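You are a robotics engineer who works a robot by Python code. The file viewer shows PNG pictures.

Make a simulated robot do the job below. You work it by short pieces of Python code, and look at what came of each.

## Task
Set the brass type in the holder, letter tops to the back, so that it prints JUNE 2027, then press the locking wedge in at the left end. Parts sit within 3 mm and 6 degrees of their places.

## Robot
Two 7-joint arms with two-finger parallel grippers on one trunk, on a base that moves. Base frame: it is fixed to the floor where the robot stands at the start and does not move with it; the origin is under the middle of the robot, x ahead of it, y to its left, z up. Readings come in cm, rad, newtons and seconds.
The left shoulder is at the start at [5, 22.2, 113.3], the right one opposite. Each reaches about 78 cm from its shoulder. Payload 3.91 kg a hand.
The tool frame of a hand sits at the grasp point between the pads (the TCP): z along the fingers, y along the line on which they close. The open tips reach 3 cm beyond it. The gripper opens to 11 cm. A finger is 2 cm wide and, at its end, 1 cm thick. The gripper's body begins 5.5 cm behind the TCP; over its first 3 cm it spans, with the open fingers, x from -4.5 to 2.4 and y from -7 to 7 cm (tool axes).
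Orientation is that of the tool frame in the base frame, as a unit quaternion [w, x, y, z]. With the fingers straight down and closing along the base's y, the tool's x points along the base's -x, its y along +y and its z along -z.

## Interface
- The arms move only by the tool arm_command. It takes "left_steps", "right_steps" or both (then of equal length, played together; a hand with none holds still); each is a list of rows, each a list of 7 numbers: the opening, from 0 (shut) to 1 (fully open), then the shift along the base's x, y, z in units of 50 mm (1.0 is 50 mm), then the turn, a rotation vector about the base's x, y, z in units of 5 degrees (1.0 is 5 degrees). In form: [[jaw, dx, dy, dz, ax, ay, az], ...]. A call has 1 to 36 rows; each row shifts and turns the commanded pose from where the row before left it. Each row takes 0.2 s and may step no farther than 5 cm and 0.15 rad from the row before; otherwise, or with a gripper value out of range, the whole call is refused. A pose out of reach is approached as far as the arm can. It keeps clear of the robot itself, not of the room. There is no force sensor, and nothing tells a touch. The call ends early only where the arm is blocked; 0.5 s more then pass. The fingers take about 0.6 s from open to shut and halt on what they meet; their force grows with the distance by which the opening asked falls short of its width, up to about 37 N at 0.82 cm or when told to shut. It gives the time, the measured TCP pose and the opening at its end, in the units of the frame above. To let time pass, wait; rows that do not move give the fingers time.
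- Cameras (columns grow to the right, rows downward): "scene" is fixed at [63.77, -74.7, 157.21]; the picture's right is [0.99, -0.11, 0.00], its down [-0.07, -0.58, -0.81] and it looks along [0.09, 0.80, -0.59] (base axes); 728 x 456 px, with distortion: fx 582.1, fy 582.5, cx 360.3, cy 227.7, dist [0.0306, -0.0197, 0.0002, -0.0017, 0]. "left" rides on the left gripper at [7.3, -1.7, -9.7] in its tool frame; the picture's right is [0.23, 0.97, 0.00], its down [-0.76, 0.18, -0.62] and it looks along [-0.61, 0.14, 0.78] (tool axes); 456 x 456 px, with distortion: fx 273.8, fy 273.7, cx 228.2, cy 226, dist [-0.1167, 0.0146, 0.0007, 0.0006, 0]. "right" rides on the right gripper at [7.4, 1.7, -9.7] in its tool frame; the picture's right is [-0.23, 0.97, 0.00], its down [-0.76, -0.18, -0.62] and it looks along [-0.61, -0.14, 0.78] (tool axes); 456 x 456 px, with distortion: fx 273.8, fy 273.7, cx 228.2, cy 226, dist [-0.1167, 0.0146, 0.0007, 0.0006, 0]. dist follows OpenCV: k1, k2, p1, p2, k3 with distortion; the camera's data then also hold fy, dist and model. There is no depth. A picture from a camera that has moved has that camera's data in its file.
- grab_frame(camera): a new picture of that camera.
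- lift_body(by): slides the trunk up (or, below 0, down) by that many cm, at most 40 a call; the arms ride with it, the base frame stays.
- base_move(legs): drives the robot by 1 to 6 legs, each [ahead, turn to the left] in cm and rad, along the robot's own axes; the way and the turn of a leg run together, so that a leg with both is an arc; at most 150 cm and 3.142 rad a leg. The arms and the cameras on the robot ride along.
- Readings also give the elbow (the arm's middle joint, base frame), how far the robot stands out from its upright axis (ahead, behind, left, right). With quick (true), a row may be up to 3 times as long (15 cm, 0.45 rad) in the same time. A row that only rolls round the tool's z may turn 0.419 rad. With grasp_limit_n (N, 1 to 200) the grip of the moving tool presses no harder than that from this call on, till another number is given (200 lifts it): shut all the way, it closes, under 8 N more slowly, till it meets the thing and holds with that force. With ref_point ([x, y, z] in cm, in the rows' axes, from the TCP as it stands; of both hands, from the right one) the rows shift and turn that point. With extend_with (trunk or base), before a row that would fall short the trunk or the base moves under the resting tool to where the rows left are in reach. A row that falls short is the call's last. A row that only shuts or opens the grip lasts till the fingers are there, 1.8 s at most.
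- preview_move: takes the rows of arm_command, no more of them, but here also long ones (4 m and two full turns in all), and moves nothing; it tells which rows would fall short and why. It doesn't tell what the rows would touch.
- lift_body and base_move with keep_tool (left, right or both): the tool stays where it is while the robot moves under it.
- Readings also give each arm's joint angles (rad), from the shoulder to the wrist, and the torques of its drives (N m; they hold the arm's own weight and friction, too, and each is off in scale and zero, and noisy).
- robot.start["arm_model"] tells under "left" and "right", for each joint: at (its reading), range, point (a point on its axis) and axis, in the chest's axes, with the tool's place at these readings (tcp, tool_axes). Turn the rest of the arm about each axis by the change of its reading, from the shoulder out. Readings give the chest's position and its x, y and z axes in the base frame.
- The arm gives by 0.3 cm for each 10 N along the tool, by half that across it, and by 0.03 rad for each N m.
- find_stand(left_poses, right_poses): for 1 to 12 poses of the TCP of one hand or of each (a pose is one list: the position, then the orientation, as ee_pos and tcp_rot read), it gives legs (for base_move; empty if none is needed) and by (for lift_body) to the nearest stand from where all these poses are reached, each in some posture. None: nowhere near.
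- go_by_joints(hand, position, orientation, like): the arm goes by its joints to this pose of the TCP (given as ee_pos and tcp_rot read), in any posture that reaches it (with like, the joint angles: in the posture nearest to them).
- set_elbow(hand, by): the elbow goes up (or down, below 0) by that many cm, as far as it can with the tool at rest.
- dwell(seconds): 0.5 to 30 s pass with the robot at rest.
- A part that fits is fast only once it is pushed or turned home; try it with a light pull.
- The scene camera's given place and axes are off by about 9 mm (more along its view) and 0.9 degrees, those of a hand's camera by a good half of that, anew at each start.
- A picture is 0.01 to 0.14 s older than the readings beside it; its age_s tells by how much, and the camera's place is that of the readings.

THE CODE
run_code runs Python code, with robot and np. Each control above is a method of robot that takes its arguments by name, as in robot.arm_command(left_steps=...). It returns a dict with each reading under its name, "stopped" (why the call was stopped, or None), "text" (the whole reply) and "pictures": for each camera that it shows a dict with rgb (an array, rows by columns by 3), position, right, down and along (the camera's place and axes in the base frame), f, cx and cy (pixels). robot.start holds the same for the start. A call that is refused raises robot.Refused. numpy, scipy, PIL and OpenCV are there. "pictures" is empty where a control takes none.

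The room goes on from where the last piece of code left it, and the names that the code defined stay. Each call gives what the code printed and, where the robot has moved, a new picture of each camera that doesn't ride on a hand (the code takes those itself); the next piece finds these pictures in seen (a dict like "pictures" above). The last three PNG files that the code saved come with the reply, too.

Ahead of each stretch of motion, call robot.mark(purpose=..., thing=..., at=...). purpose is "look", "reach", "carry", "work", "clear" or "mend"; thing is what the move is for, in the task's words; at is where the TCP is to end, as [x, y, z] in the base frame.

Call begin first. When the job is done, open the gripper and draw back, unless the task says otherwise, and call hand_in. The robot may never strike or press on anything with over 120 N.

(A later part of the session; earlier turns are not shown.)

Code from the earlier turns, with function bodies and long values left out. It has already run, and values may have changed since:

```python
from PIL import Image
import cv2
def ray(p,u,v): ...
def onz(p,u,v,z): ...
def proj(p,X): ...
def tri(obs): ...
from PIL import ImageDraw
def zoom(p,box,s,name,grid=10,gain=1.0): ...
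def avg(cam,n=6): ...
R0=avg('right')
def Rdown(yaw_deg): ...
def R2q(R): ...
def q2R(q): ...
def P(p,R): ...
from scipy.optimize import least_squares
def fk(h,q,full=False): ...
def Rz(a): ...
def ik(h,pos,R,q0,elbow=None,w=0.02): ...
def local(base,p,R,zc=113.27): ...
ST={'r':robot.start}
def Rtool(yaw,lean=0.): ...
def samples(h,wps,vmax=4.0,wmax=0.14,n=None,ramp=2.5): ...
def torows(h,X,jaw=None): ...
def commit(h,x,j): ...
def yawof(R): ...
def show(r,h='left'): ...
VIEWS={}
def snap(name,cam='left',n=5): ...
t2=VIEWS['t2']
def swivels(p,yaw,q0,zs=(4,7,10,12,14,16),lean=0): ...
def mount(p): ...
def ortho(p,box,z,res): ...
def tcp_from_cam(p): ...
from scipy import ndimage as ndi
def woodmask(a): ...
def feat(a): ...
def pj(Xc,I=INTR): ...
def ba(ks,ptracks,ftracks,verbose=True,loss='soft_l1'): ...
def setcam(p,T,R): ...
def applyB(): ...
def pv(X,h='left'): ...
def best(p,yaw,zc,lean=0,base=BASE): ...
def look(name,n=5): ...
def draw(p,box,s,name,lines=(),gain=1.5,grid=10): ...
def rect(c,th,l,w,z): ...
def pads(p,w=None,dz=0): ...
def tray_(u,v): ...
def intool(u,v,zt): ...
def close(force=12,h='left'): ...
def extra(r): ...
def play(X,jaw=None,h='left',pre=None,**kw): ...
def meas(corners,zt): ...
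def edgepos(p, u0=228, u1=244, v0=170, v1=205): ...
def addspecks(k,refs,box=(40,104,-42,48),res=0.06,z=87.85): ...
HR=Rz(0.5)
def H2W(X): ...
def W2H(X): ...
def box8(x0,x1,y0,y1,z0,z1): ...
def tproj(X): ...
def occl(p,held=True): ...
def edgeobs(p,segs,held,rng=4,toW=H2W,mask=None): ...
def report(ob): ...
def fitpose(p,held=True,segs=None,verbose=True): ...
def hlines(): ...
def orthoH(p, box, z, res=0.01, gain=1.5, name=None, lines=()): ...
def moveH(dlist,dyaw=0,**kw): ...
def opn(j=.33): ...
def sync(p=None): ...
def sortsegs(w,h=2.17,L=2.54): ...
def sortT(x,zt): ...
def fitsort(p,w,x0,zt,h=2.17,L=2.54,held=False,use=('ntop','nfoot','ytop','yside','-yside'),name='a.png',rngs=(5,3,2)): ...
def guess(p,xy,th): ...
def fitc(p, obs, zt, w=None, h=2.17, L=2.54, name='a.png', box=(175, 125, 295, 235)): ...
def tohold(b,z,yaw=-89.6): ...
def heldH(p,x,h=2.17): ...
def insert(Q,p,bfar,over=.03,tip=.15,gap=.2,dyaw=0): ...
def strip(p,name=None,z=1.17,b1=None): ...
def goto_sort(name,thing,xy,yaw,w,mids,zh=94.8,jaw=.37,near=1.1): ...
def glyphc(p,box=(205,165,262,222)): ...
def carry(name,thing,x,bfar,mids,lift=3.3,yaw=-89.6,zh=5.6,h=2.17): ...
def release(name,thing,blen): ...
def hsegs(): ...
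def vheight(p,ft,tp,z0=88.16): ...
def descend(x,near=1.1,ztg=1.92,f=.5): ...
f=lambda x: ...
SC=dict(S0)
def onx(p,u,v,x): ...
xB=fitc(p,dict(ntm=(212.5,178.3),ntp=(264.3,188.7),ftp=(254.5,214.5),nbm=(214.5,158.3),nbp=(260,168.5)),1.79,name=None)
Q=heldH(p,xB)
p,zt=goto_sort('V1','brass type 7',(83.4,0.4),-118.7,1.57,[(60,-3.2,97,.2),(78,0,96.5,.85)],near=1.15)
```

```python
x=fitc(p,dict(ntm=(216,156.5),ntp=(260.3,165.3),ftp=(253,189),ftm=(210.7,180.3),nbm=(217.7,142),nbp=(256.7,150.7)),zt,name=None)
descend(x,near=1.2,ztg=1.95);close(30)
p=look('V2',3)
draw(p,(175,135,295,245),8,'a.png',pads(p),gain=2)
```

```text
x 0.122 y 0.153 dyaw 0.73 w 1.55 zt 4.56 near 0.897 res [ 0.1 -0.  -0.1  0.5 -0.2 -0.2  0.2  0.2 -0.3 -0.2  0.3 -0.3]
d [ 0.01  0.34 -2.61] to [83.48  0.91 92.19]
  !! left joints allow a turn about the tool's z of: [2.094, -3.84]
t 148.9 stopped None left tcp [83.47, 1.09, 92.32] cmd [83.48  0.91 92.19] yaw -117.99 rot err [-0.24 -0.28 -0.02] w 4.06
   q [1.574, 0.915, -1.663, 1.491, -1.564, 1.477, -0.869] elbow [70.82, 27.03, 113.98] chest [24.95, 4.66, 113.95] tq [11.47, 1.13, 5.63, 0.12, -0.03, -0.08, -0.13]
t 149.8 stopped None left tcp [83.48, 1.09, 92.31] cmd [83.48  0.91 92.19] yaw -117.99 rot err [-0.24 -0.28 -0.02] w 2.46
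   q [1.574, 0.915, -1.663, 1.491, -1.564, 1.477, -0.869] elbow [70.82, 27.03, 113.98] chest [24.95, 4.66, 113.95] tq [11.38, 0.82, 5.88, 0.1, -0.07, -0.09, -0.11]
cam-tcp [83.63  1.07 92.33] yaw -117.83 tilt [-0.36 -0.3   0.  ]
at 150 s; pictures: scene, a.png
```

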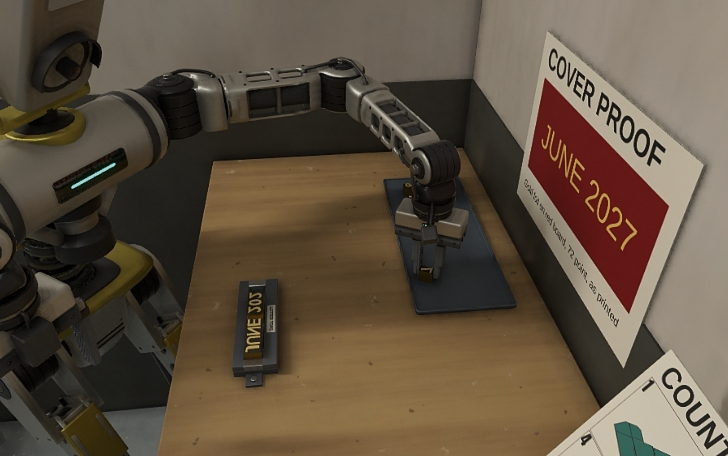

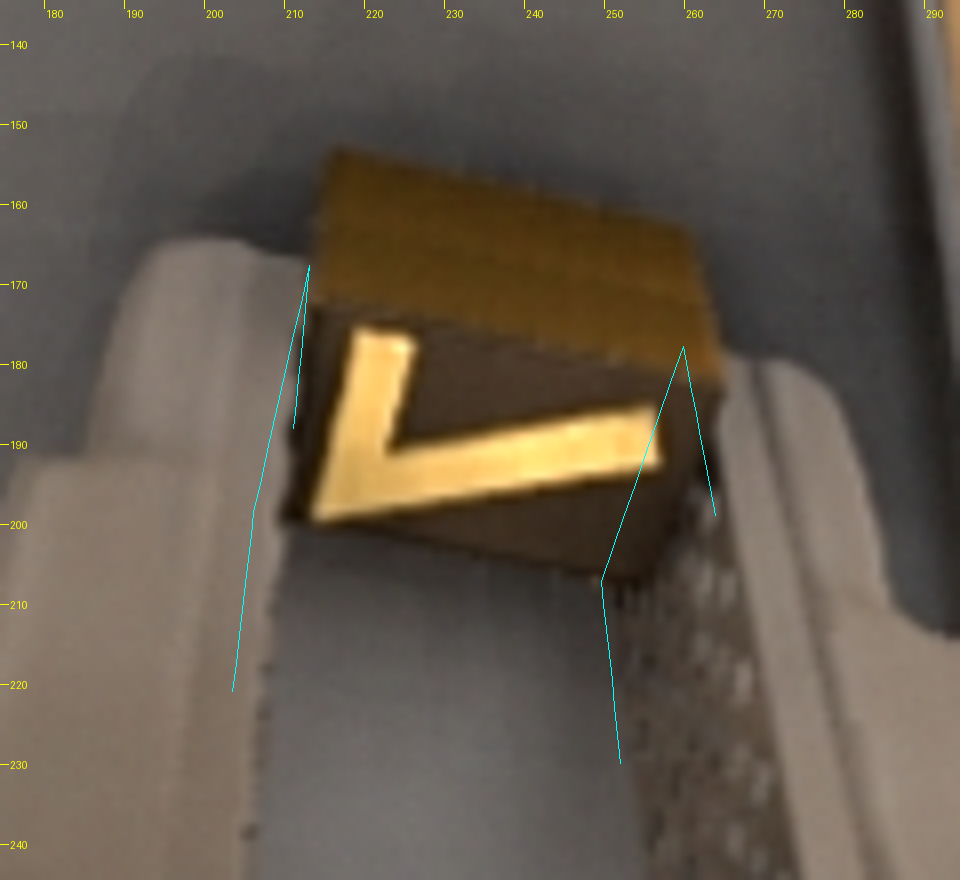

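```python
xV=fitc(p,dict(ntm=(213.3,171.8),ntp=(265,182.3),ftp=(255.5,208),nbm=(215.5,152.5),nbp=(260.7,162.7)),1.98,name=None)
p,Q=carry('V3','brass type 7',xV,12.97,[(78,0.8,95.7,.2),(59.5,-0.8,96.1,.86)],lift=2.6,zh=5.7)
```

```text
x 0.502 y 0.022 dyaw 0.11 w 1.54 zt 1.98 near 1.273 res [-0.1 -0.4  0.1  0.2  0.3  0.1 -0.4  0.1  0.1  0. ]
12 every row is in reach
  !! left joints allow a turn about the tool's z of: [3.665, -2.269]
t 152.5 stopped None left tcp [53.99, -1.44, 95.67] cmd [54.01 -1.71 95.62] yaw -89.68 rot err [ 0.08 -0.24 -0.08] w 2.46
   q [1.662, 0.724, -1.602, 2.407, -1.504, 1.543, 0.728] elbow [71.57, 21.51, 115.28] chest [24.86, 4.63, 113.29] tq [8.2, 1.31, 4.94, -0.24, 0.0, -0.12, -0.18]
cam-tcp [54.28 -1.47 95.72] yaw -89.57 tilt [ 0.11 -0.13 -0.  ]
fit shift [ 0.1  -0.09 -0.07] [ 0.03 -0.02  0.01] sd [0.015, 0.016, 0.029] TCP in holder [0.054, 14.727, 5.559] yaw rel -0.05
{'aF': (0.007, 46), 'aB': (0.006, 42), 'l0': (-0.012, 19), 'l1': (-0.006, 18), 'm1': (0.0, 5)}
foot near corners [[1.314, 13.465, 1.41], [-1.226, 13.463, 1.403]] centre a 0.044 top near/far b [13.46 15.  ] tips z 2.56
at 153 s; pictures: scene, a.png
```

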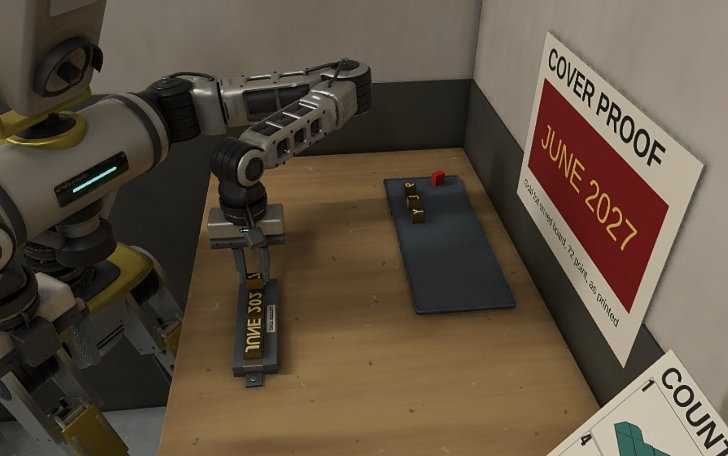

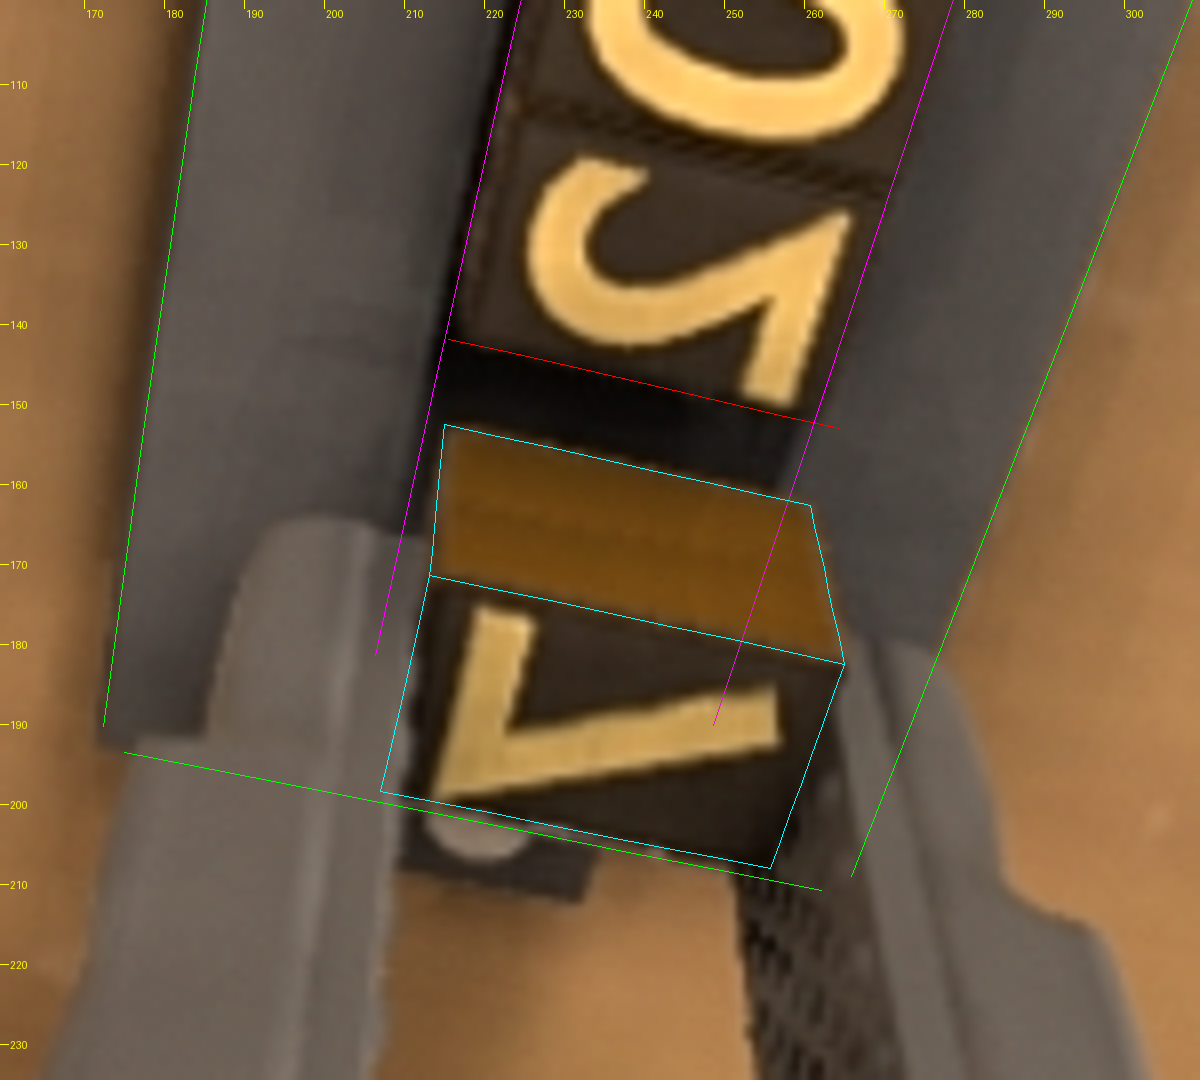

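```python
insert(Q,p,12.97,over=.17,gap=.25,tip=.19)
p=look('V4',3);fitpose(p);Q=heldH(p,xV);orthoH(p,(-1.8,1.8,8,15.2),1.17,res=.0055,name='a.png',gain=1.8)
```

```text
[[-0.02, -0.24, -0.81], [-0.02, -0.27, -1.97], [-0.02, -0.66, -2.37]]
  !! left joints allow a turn about the tool's z of: [3.665, -2.269]
t 153.9 stopped None left tcp [54.13, -2.04, 93.33] cmd [53.99 -2.37 93.25] yaw -89.68 rot err [ 0.49  0.   -0.08] w 2.46
   q [1.639, 0.7, -1.665, 2.384, -1.567, 1.504, 0.726] elbow [71.74, 20.96, 114.35] chest [24.91, 4.67, 112.96] tq [8.95, -0.19, 5.72, -1.55, -1.07, -0.89, -0.18]
cam-tcp [54.4  -2.01 93.35] yaw -89.69 tilt [ 0.31 -0.06 -0.  ]
fit shift [ 0.04  0.   -0.01] [ 0.03 -0.01  0.01] sd [0.011, 0.014, 0.02] TCP in holder [0.123, 14.247, 3.254] yaw rel -0.18
{'aF': (0.0, 44), 'aB': (0.002, 36), 'bL': (-0.01, 10), 'l0': (-0.01, 21), 'l1': (-0.01, 19), 'm1': (0.0, 5)}
foot near corners [[1.373, 12.997, -0.902], [-1.167, 13.0, -0.905]] centre a 0.103 top near/far b [12.99 14.53] tips z 0.25
at 154 s; pictures: scene, a.png
```

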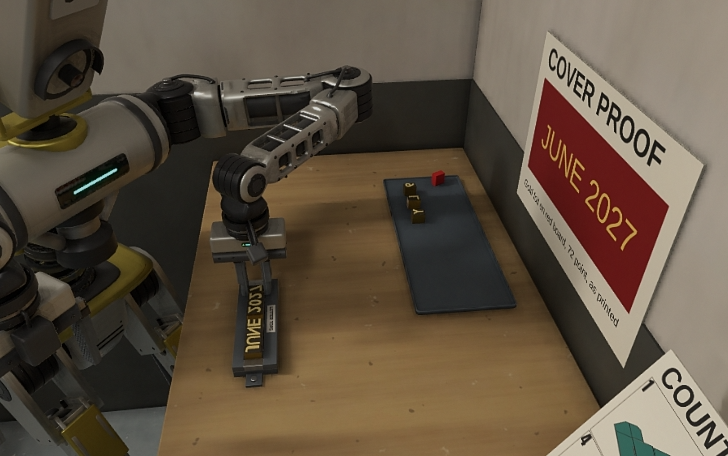

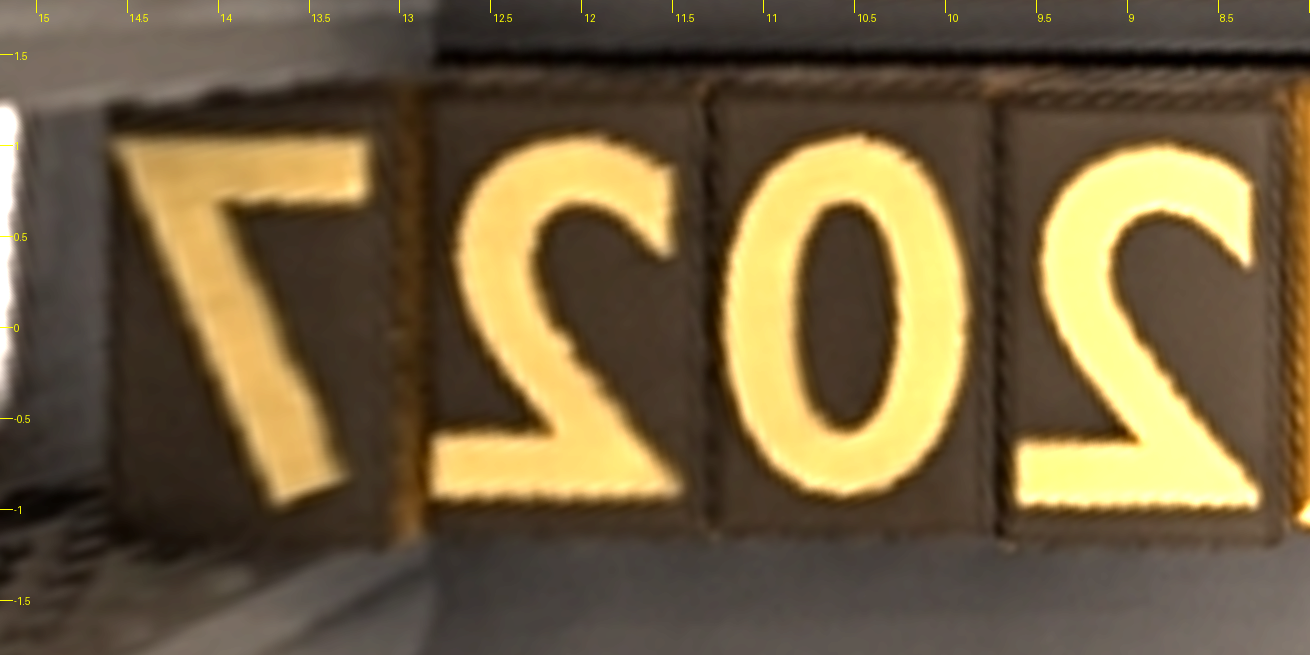

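```python
p=release('V5','brass type 7',14.55)
orthoH(p,(-3.2,3.7,12,19),0,res=.007,name='b.png',gain=1.8)
ims=[zoom(VIEWS['J1'],(265,110,345,190),7,None,gain=1.3),zoom(VIEWS['J4'],(275,125,365,205),7,None,gain=1.3),zoom(VIEWS['S3'],(275,0,395,90),7,None,gain=1.3),zoom(SC,(425,163,450,190),22,None,gain=1.5,grid=5)]
im=Image.new('RGB',(1420,1200));im.paste(ims[0],(0,0));im.paste(ims[1],(600,0));im.paste(ims[2],(0,565));im.paste(ims[3],(860,565));im.save('c.png')
```

```text
t 154.6 stopped None left tcp [54.06, -2.26, 93.22] cmd [53.99 -2.37 93.25] yaw -89.43 rot err [-0.16 -0.49  0.17] w 3.66
   q [1.637, 0.695, -1.669, 2.382, -1.581, 1.501, 0.74] elbow [71.53, 20.49, 114.5] chest [24.92, 4.72, 113.0] tq [8.56, 1.36, 4.29, 0.38, -0.2, -0.1, -0.07]
cam-tcp [54.38 -2.43 93.24] yaw -89.27 tilt [-0.16 -0.52  0.  ]
fit shift [ 0.12 -0.   -0.01] [ 0.06 -0.01  0.02] sd [0.011, 0.014, 0.02] TCP in holder [0.154, 13.922, 3.153] yaw rel 0.25
{'aF': (0.006, 40), 'aB': (0.005, 34), 'bL': (-0.01, 18), 'l0': (-0.011, 23), 'l1': (-0.011, 21), 'm1': (0.0, 5)}
at 155 s; pictures: scene, a.png, b.png, c.png
```

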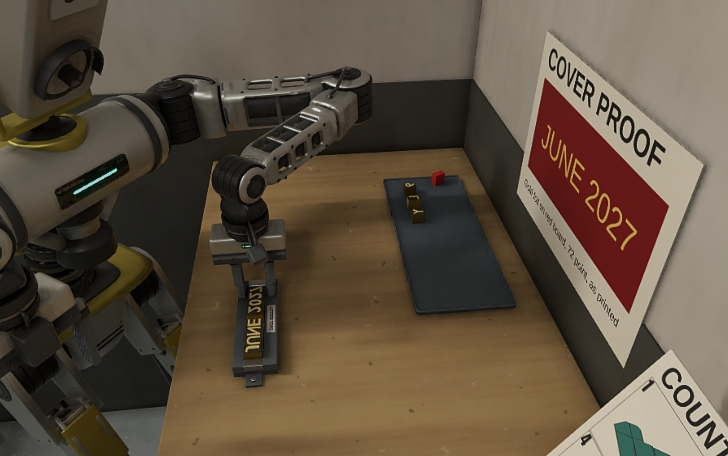

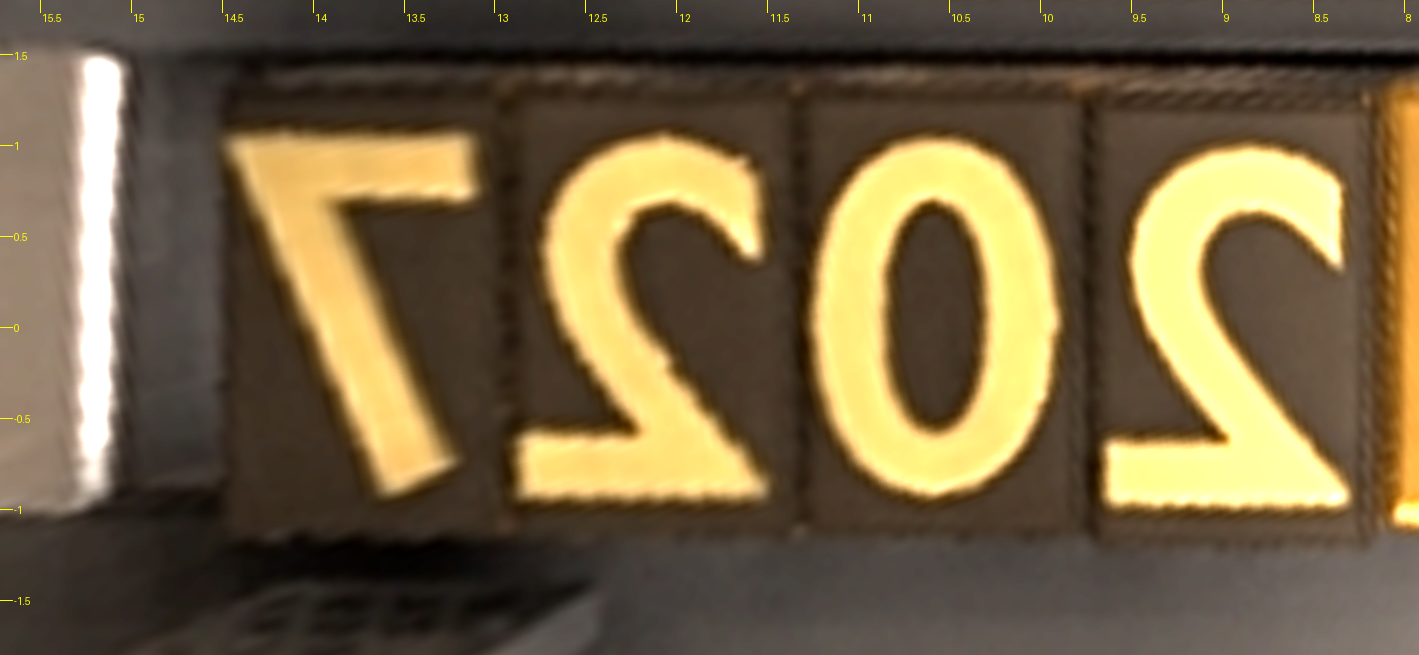

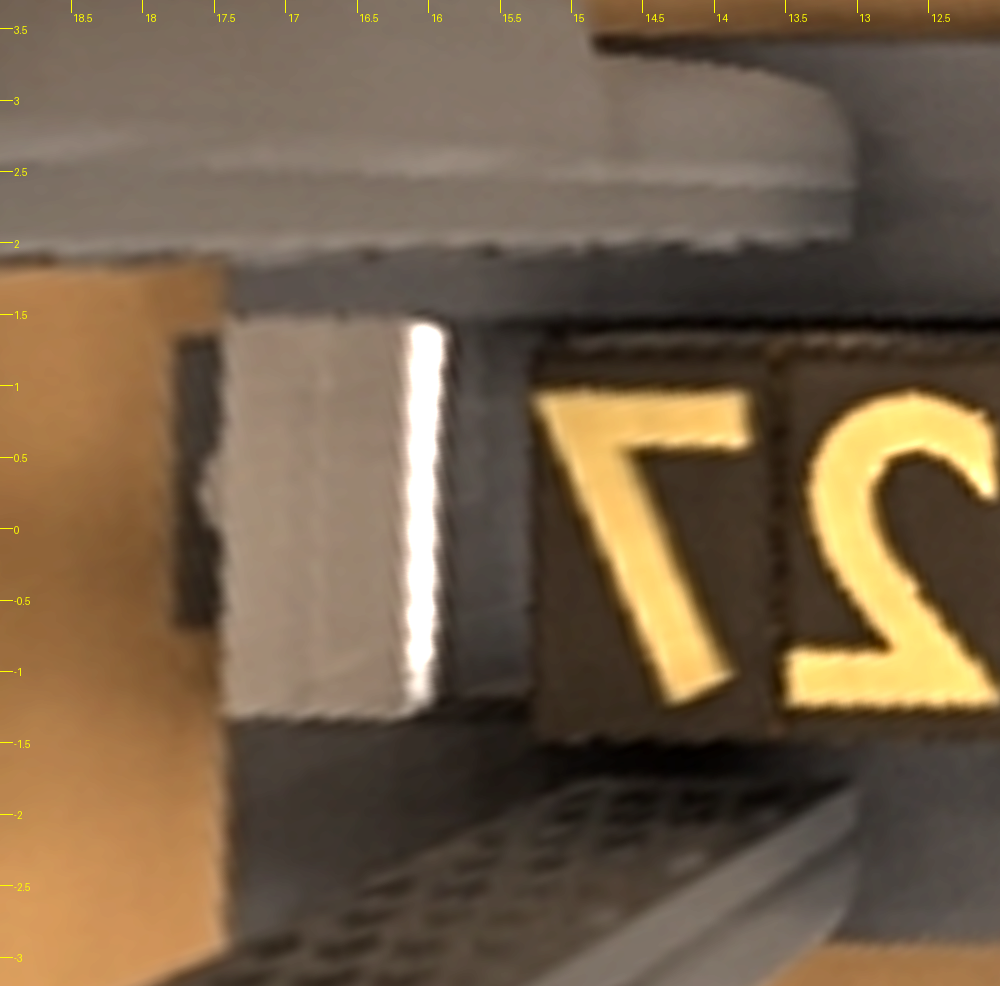

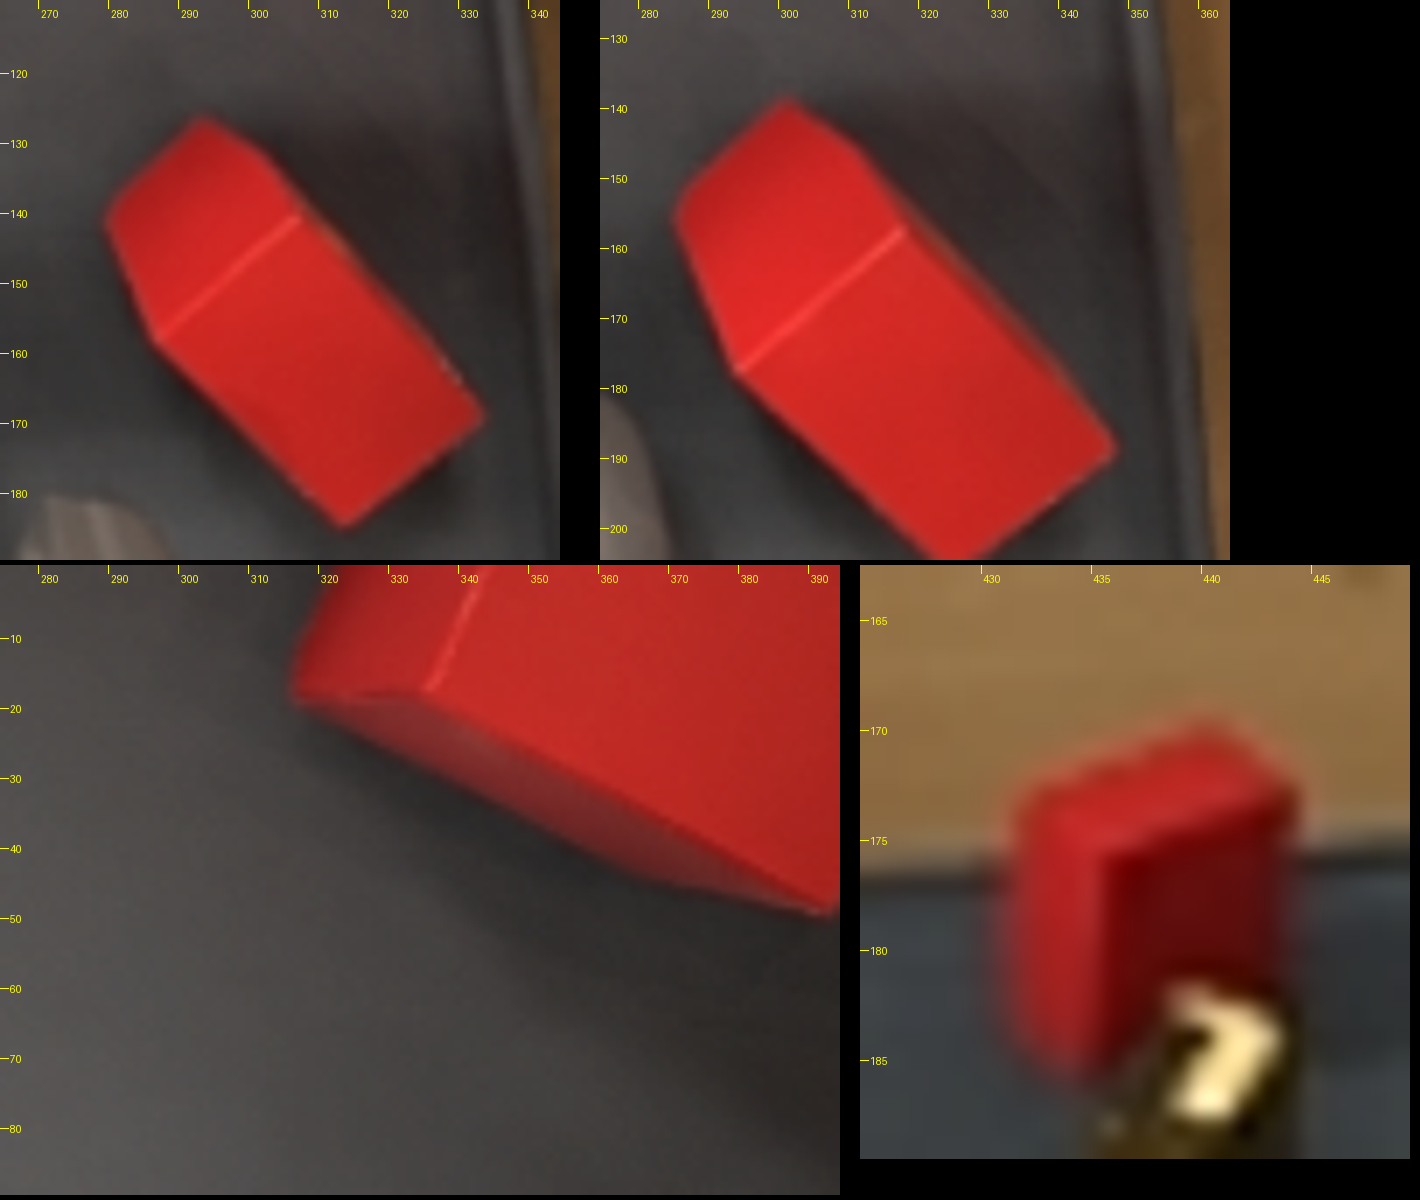

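```python
OBW={'J1':dict(A=(286.7,158.3),B=(307.5,140.5),C=(333.7,169),D=(313.7,185),Fp=(293.5,125.8),Fm=(279.3,140.5),Sp=(302,131.5)),
'J4':dict(A=(294,178),B=(318,157),C=(348.7,188.5),Fp=(301,138.3),Fm=(285,154),Sp=(311,145)),
'S1':dict(A=(347.5,50),B=(364.5,17.3),C=(408.5,42.7),D=(391,73.3),Fp=(339.5,22.5),Fm=(330,42),Sp=(352,17.3),Sm=(330.5,46.5)),
'S3':dict(A=(335.5,17.7),D=(393.5,49.5),Sm=(316.5,19)),'v2':dict(A=(245.3,20.5))}
def wpts(x):
    cx,cy,th,L,W,H,fp,fm,hs,hm=x[:10];R=Rz(th)
    P_=dict(A=(-L/2,-W/2,H),B=(-L/2,W/2,H),C=(L/2,W/2,H),D=(L/2,-W/2,H),Fp=(-L/2,W/2-fp,0),Fm=(-L/2,-W/2+fm,0),Sp=(-L/2,W/2,hs),Sm=(-L/2,-W/2,hm))
    return {k:R@np.array(v)+[cx,cy,88.16] for k,v in P_.items()}
def f(x):
    Pw=wpts(x);e=[]
    for i,(k,o) in enumerate(OBW.items()):
        d=x[10+3*i:13+3*i];e+=list(((proj(VIEWS[k],[Pw[n]-d for n in o])-np.array(list(o.values())))/.5).ravel());e+=list(d/[.15,.15,.08])
    return np.array(e)
s=least_squares(f,np.r_[91.9,31.5,27,2.5,1.5,2.9,.2,.2,1,1,np.zeros(15)],loss='soft_l1');print(s.x[:10].round(3).tolist(),s.x[10:].reshape(5,3),np.abs(s.fun).round(1))
print(np.sqrt(np.diag(np.linalg.inv(s.jac.T@s.jac)))[:10])
WX=s.x[:10]
qn=np.array([1.918,1.204,-2.086,1.183,-1.379,1.447,2.695])
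for z in(93,96): print(best((WX[0]+.1,WX[1]-.2,z),WX[2]+90,113.5))
```

```text
[92.008, 31.47, 27.678, 2.419, 1.421, 2.705, 0.245, 0.045, 1.355, 0.268] [[-0.03 -0.14  0.04]
 [-0.16 -0.07 -0.05]
 [-0.03  0.13  0.01]
 [ 0.05 -0.02 -0.03]
 [ 0.21  0.1   0.  ]] [0.4 0.2 0.1 0.8 0.4 0.7 0.4 0.8 0.3 1.1 0.4 2.3 0.5 0.6 0.2 1.  0.5 0.  0.4 0.7 0.1 0.7 0.4 0.  0.4 0.  1.6 0.1 0.4 1.1 0.4 0.6 0.2 1.1 1.1 0.2 0.4
 0.7 0.3 1.1 0.9 0.2 1.1 5.4 0.4 0.2 0.2 1.  0.2 0.9 0.1 0.4 1.2 0.4 0.2 0.  0.9 0.3 0.1 0.4 0.2 0.1 1.4 0.7 0. ]
[0.09 0.09 0.3  0.02 0.02 0.05 0.02 0.03 0.06 0.09]
q[ 0.66  1.18 -0.24  1.13 -2.06  1.83  2.33] e0.00 el[ 64.6  37.3 105.5] | q[ 2.23  1.3  -2.55  1.13 -1.27  1.35  2.38] e0.01 el[ 64.8  38.4 117.8]
q[ 0.73  1.15 -0.16  1.13 -2.15  1.94  2.3 ] e0.00 el[ 65.3  36.3 105.5] | q[ 2.32  1.3  -2.55  1.13 -1.3   1.43  2.38] e0.01 el[ 64.4  38.7 118.4]
at 155 s; pictures: none, as the robot has not moved
```

```python
def planeview(p,O,U,V,ur,vr,res=.008,gain=1.4):
    us=np.arange(ur[0],ur[1],res);vs=np.arange(vr[1],vr[0],-res);Um,Vm=np.meshgrid(us,vs)
    Pw=np.array(O)+Um[...,None]*np.array(U)+Vm[...,None]*np.array(V)
    uv=pj((Pw-p['position'])@np.array([p['right'],p['down'],p['along']]).T,p).astype('f4')
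    im=Image.fromarray(np.clip(cv2.remap(p['rgb'],uv[...,0],uv[...,1],cv2.INTER_CUBIC)*gain,0,255).astype('u1'));d=ImageDraw.Draw(im)
    for u in np.arange(np.ceil(ur[0]*2)/2,ur[1],.5):
        X=(u-ur[0])/res;d.line([X,0,X,12],fill='yellow');d.text((X+2,12),'%g'%u,fill='yellow')
    for v in np.arange(np.ceil(vr[0]*2)/2,vr[1],.5):
        Y=(vr[1]-v)/res;d.line([0,Y,12,Y],fill='yellow');d.text((14,Y-5),'%g'%v,fill='yellow')
    return im
Rw=Rz(WX[2]);ims=[]
for i,k in enumerate(['J1','J4','S1']):
    d=s.x[10+3*i:13+3*i]
    ims.append(planeview(VIEWS[k],np.array([WX[0],WX[1],88.16])-Rw[:,0]*WX[3]/2-d,-Rw[:,1],[0,0,1],(-1.3,1.3),(-.6,3.3),res=.006))
im=Image.new('RGB',(ims[0].width*3,ims[0].height));[im.paste(q,(q.width*i,0)) for i,q in enumerate(ims)];im.save('a.png')
ims=[]
for k in ['A3','A5','O3','O5','B5','V5']:
    ims.append(planeview(VIEWS[k],H2W([0,16.01,0]),HR[:,0],[0,0,1],(-1.9,1.9),(-1.8,.7),res=.008,gain=2.6));print(k,W2H(VIEWS[k]['position']))
im=Image.new('RGB',(ims[0].width*3,ims[0].height*2));[im.paste(q,(q.width*(i%3),q.height*(i//3))) for i,q in enumerate(ims)];im.save('b.png')
a=zoom(VIEWS['t2'],(255,100,315,160),10,None,gain=1.3);b=zoom(R0,(275,195,315,235),15,None,gain=1.3)
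im=Image.new('RGB',(1200,600));im.paste(a,(0,0));im.paste(b,(600,0));im.save('c.png')
```

```text
A3 [ 1.89  2.6  15.18]
A5 [ 2.    2.02 12.69]
O3 [ 1.85  4.05 15.06]
O5 [ 2.09  3.64 12.71]
B5 [ 2.11  4.88 12.69]
V5 [ 2.05  6.72 12.74]
at 155 s; pictures: a.png, b.png, c.png
```

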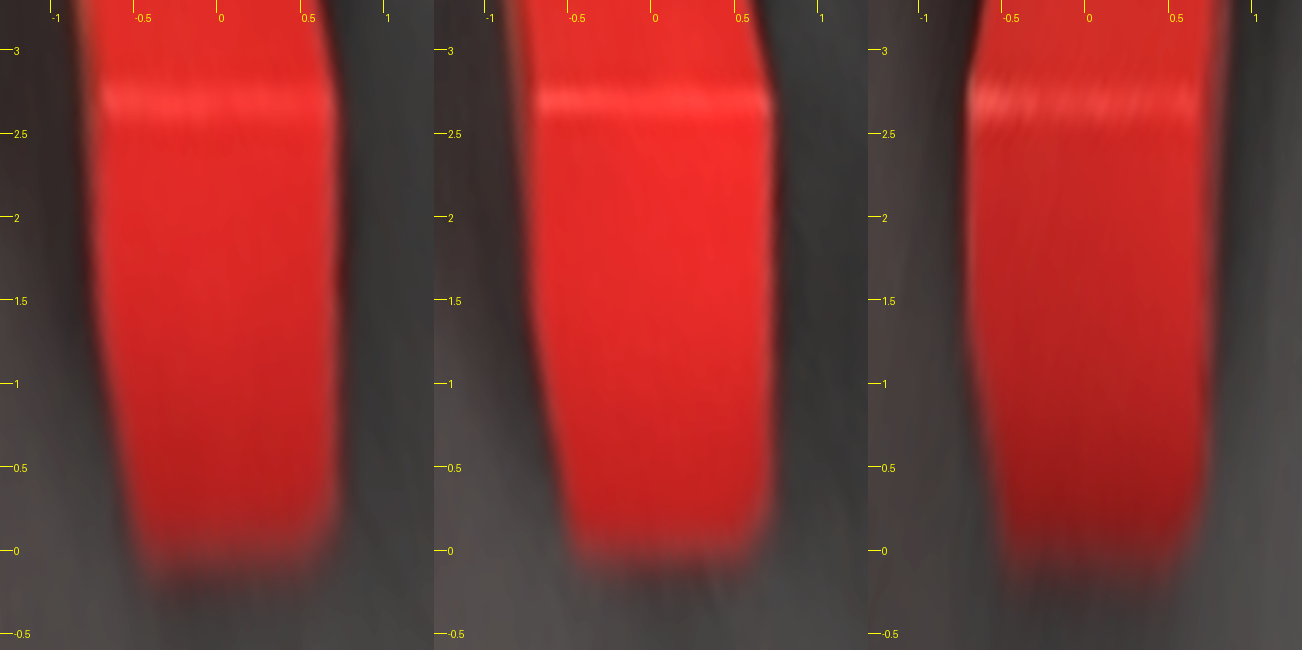

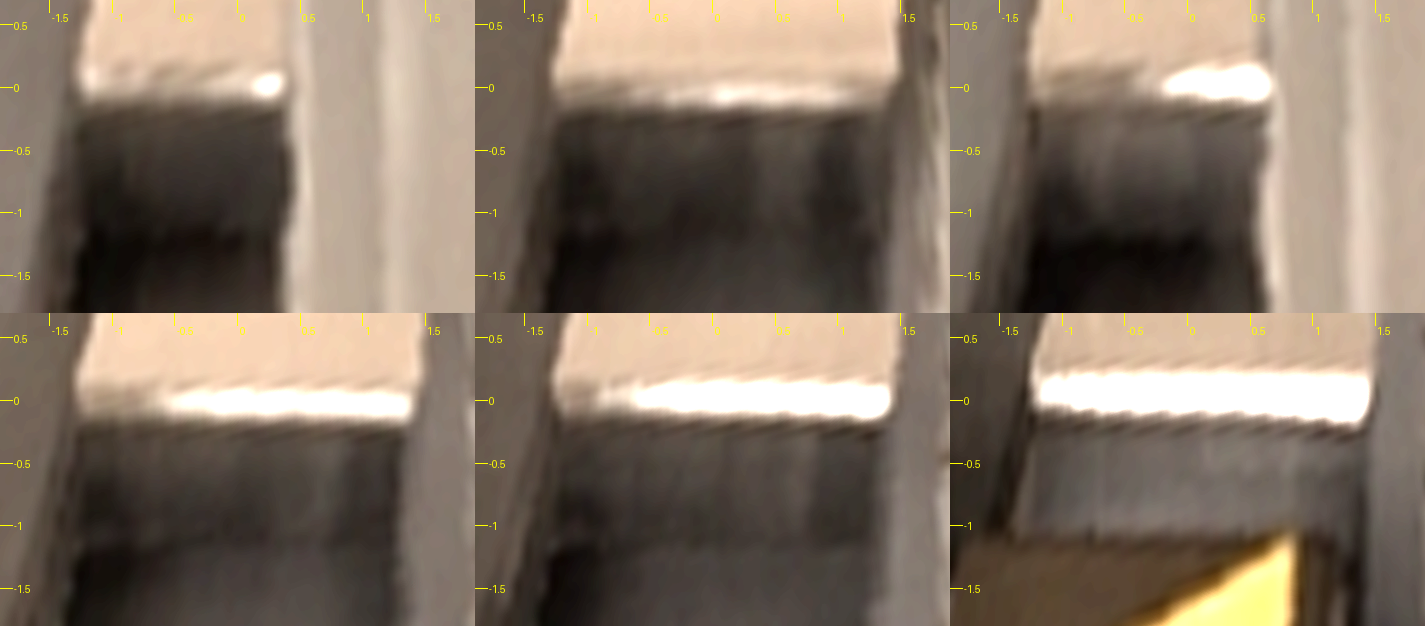

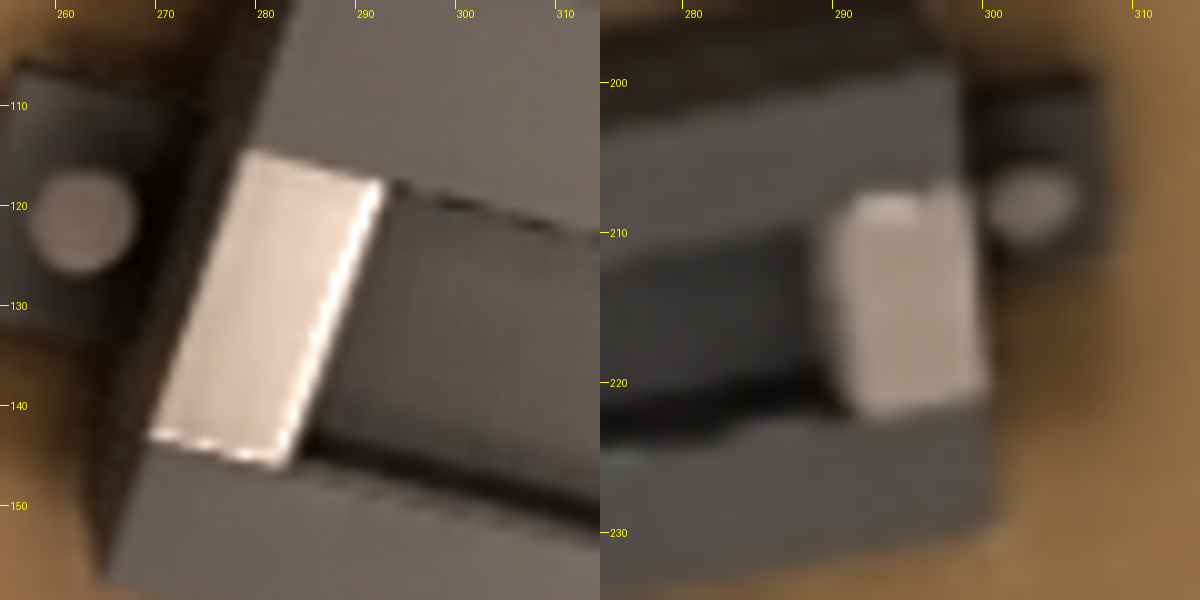

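```python
def prof(p,A,Bq,z,along,rng,n=15,res=.01):
    # brightness along a holder axis on plane z, averaged along the segment A-B
    ss=np.arange(rng[0],rng[1],res);out=0
    for t in np.linspace(0,1,n):
        c=np.array(A)+(np.array(Bq)-np.array(A))*t;Pw=H2W(c+ss[:,None]*np.array(along));uv=proj(p,Pw)
        out=out+ndi.map_coordinates(p['rgb'].astype(float).mean(2),[uv[:,1],uv[:,0]],order=3)/n
    return ss,out
def edges(ss,o,th=15):
    g=np.gradient(ndi.gaussian_filter1d(o,2),ss);a=np.abs(g);return [(round(float(ss[i]),2),int(g[i])) for i in range(1,len(a)-1) if a[i]>th and a[i]>=a[i-1] and a[i]>a[i+1]]
for k,b0,b1 in [('t2',3,10),('t4',1,4),('J10',5,8),('B5',14.2,14.9),('O5',13,14.8),('A5',12,14.5)]:
    print(k,'front wall; cam',W2H(VIEWS[k]['position']),edges(*prof(VIEWS[k],(0,b0,0),(0,b1,0),0,(1,0,0),(-1.7,.2)),25))
print('t2 right block',edges(*prof(t2,(-.4,0,0),(1,0,0),0,(0,1,0),(-.5,1.8))))
for k in ['t2','A3','A5','O3','O5','B5','t3','L0']:
    print(k,'left block; cam',W2H(VIEWS[k]['position']),edges(*prof(VIEWS[k],(-.8,0,0),(0,0,0),0,(0,1,0),(14.4,16.6)),14))
# right camera at the start: shift it onto the holder by the block's outer end
print('R0',W2H(R0['position']),edges(*prof(R0,(-.5,0,0),(.5,0,0),0,(0,1,0),(14,18)),25))
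```

```text
t2 front wall; cam [ 7.22 23.4  24.65] [(-1.37, -264), (-0.92, 281), (-0.51, 68), (-0.18, 30)]
t4 front wall; cam [24.78 -8.45 24.65] [(-1.33, -201), (-0.26, 161), (0.15, 26)]
J10 front wall; cam [ 2.11 -6.19 14.59] [(-1.37, -178), (-1.21, -163), (-1.0, -102), (-0.88, 50), (-0.56, 68), (-0.32, 30)]
B5 front wall; cam [ 2.11  4.88 12.69] [(-1.4, -68), (-1.23, -82), (-1.09, -29), (-0.97, -140), (-0.88, 25), (-0.68, 29), (-0.55, 42), (-0.44, 31)]
O5 front wall; cam [ 2.09  3.64 12.71] [(-1.39, -59), (-1.22, -118), (-0.97, -143), (-0.86, 46), (-0.57, 51), (-0.18, 25)]
A5 front wall; cam [ 2.    2.02 12.69] [(-1.39, -50), (-1.31, 26), (-1.2, -146), (-0.97, -127), (-0.86, 39), (-0.58, 46), (-0.42, 26)]
t2 right block [(-0.23, 19), (0.0, -789), (0.5, -32), (0.77, -60), (0.97, 148), (1.44, 65)]
t2 left block; cam [ 7.22 23.4  24.65] [(15.59, -19), (15.94, -55), (16.15, 997), (16.33, -307), (16.57, -25)]
A3 left block; cam [ 1.89  2.6  15.18] [(14.69, -29), (14.9, -22), (15.07, 43), (15.28, 37), (15.63, 28), (15.93, 260), (16.09, -28), (16.2, 95)]
A5 left block; cam [ 2.    2.02 12.69] [(14.63, -19), (14.85, 28), (15.15, 22), (15.39, 28), (15.85, 273), (16.01, -14), (16.15, 85), (16.32, -16), (16.52, 18)]
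O3 left block; cam [ 1.85  4.05 15.06] [(14.98, -20), (15.14, 88), (15.4, 61), (15.78, -28), (15.96, 309), (16.09, -117), (16.19, 99)]
O5 left block; cam [ 2.09  3.64 12.71] [(14.64, -21), (15.01, 30), (15.25, 25), (15.42, 33), (15.91, 483), (16.07, -287), (16.2, 67)]
B5 left block; cam [ 2.11  4.88 12.69] [(15.12, 16), (15.36, 39), (15.62, 30), (15.76, -14), (15.97, 885), (16.1, -715)]
t3 left block; cam [24.17 38.99 24.58] [(15.8, -25), (16.19, 310)]
L0 left block; cam [-37.44  29.47  38.43] [(15.67, -26), (16.09, 256), (16.5, -30)]
R0 [-28.2   11.23  34.78] [(14.86, 204), (16.32, -255), (16.59, 39), (17.65, 37)]
at 155 s; pictures: none, as the robot has not moved
```

```python
ZT=88.16+2.7
p,zt=goto_sort('W1','locking wedge',(92.0,31.45),-62.3,1.44,[(61,-1.5,97,.1),(85,11,97,.6),(91.6,24.5,96.8,.92)],zh=95.3,near=1.13)
print(ST['r']['stands out'])
```

```text
18 every row is in reach
  !! left joints allow a turn about the tool's z of: [2.269, -3.665]
t 158.6 stopped None left tcp [91.78, 31.77, 95.46] cmd [91.71 31.66 95.3 ] yaw -62.16 rot err [-0.31 -0.08  0.14] w 4.07
   q [1.606, 1.407, -1.574, 1.148, -1.576, 1.6, -0.735] elbow [64.33, 39.53, 113.67] chest [24.91, 4.69, 113.34] tq [6.56, -0.22, 5.07, 0.08, -0.14, 0.0, -0.19]
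cam-tcp [91.97 31.72 95.43] yaw -62.25 tilt [-0.17 -0.15  0.  ]
guess [ 0.3   0.03 -0.05] 4.59
[48.9, 29.3, 66.6, 55.5]
at 159 s; pictures: scene, a.png, b.png
```

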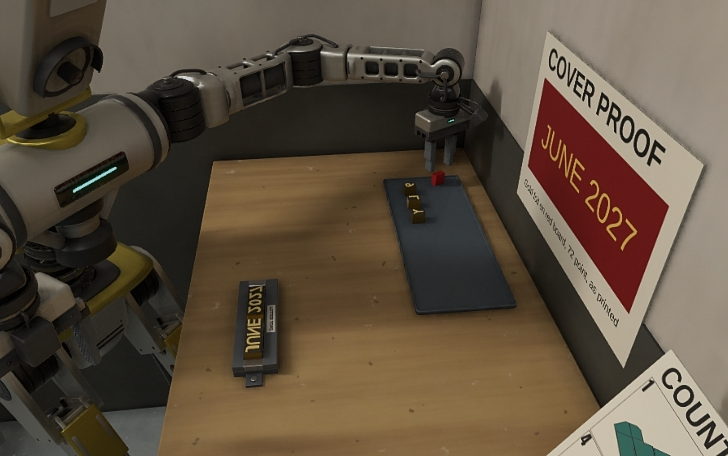

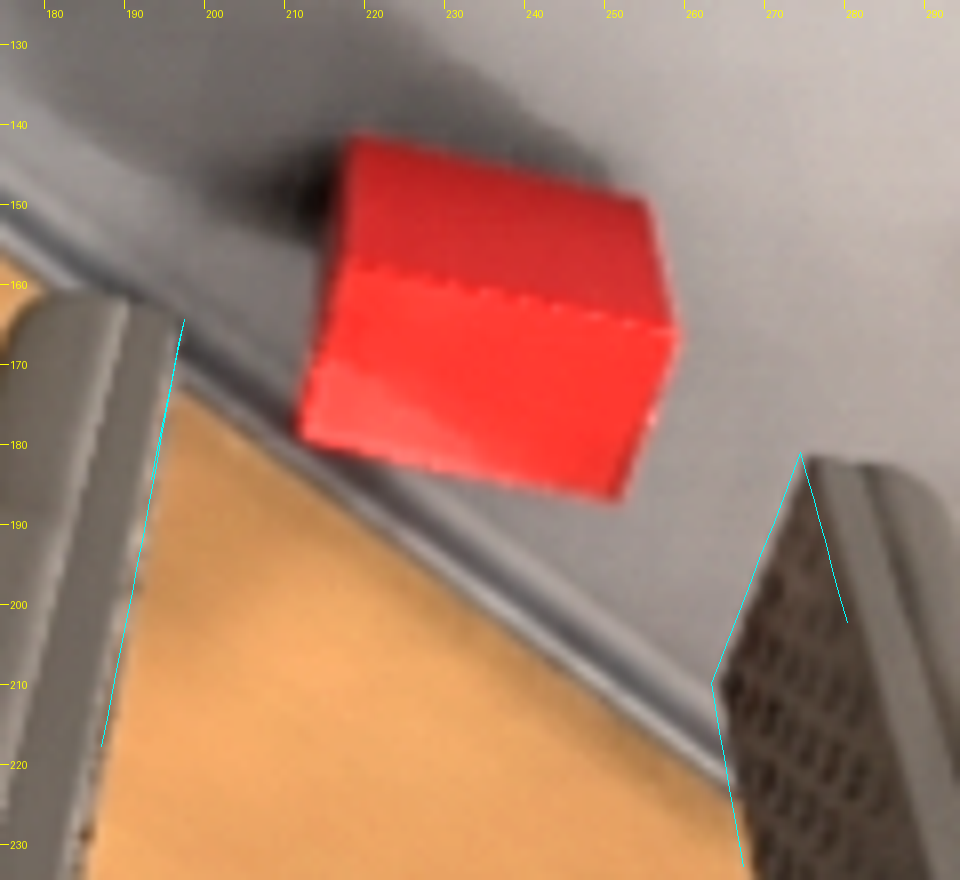

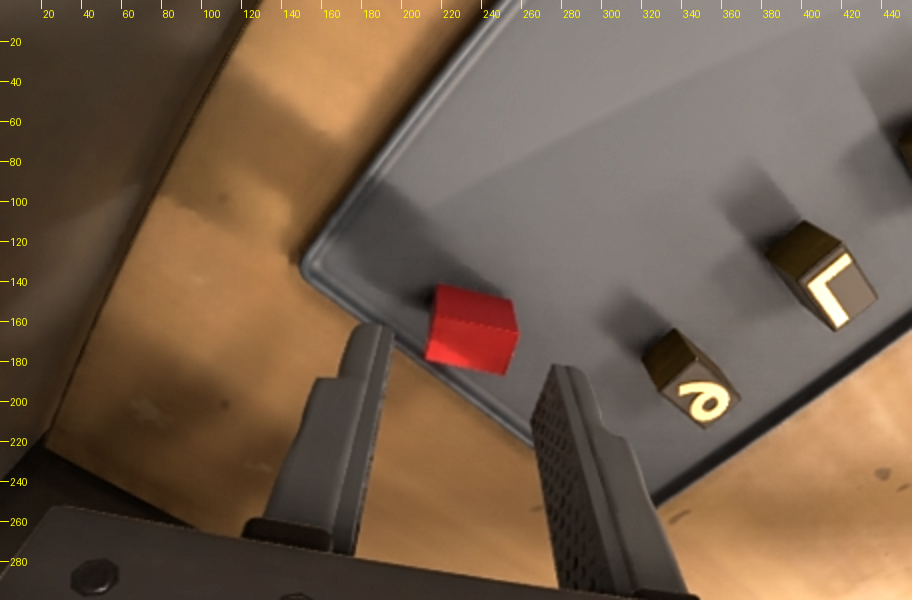

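```python
x=fitc(p,dict(ntm=(217,156.8),ntp=(259.7,166),ftp=(252,187.5),ftm=(211.5,179.3),nbm=(218.5,140.7),nbp=(255.3,149.3)),zt,h=2.5,L=2.44,name=None)
descend(x,near=1.15,ztg=1.82);close(35)
p=look('W2',3)
draw(p,(175,135,295,245),8,'a.png',pads(p),gain=1.2)
```

```text
x 0.130 y 0.151 dyaw 0.02 w 1.44 zt 4.59 near 0.850 res [ 0.   0.2 -0.5  0.4 -0.   0.2  0.4 -0.1 -0.1 -0.3  0.3 -0.4]
d [-0.27  0.2  -2.77] to [91.44 31.86 92.53]
  !! left joints allow a turn about the tool's z of: [2.269, -3.665]
t 160.0 stopped None left tcp [91.47, 31.94, 92.52] cmd [91.44 31.86 92.53] yaw -62.16 rot err [-0.31 -0.08  0.12] w 4.07
   q [1.539, 1.421, -1.595, 1.166, -1.552, 1.515, -0.73] elbow [63.67, 40.33, 113.13] chest [24.92, 4.69, 113.34] tq [6.15, 1.21, 5.19, -0.12, -0.02, -0.11, -0.12]
t 160.6 stopped None left tcp [91.47, 31.94, 92.51] cmd [91.44 31.86 92.53] yaw -62.16 rot err [-0.31 -0.08  0.12] w 2.35
   q [1.539, 1.421, -1.595, 1.166, -1.552, 1.515, -0.73] elbow [63.67, 40.33, 113.13] chest [24.92, 4.69, 113.34] tq [6.5, 1.49, 5.07, 0.01, -0.05, -0.1, -0.15]
cam-tcp [91.56 32.   92.45] yaw -62.12 tilt [-0.15  0.03 -0.  ]
at 161 s; pictures: scene, a.png
```

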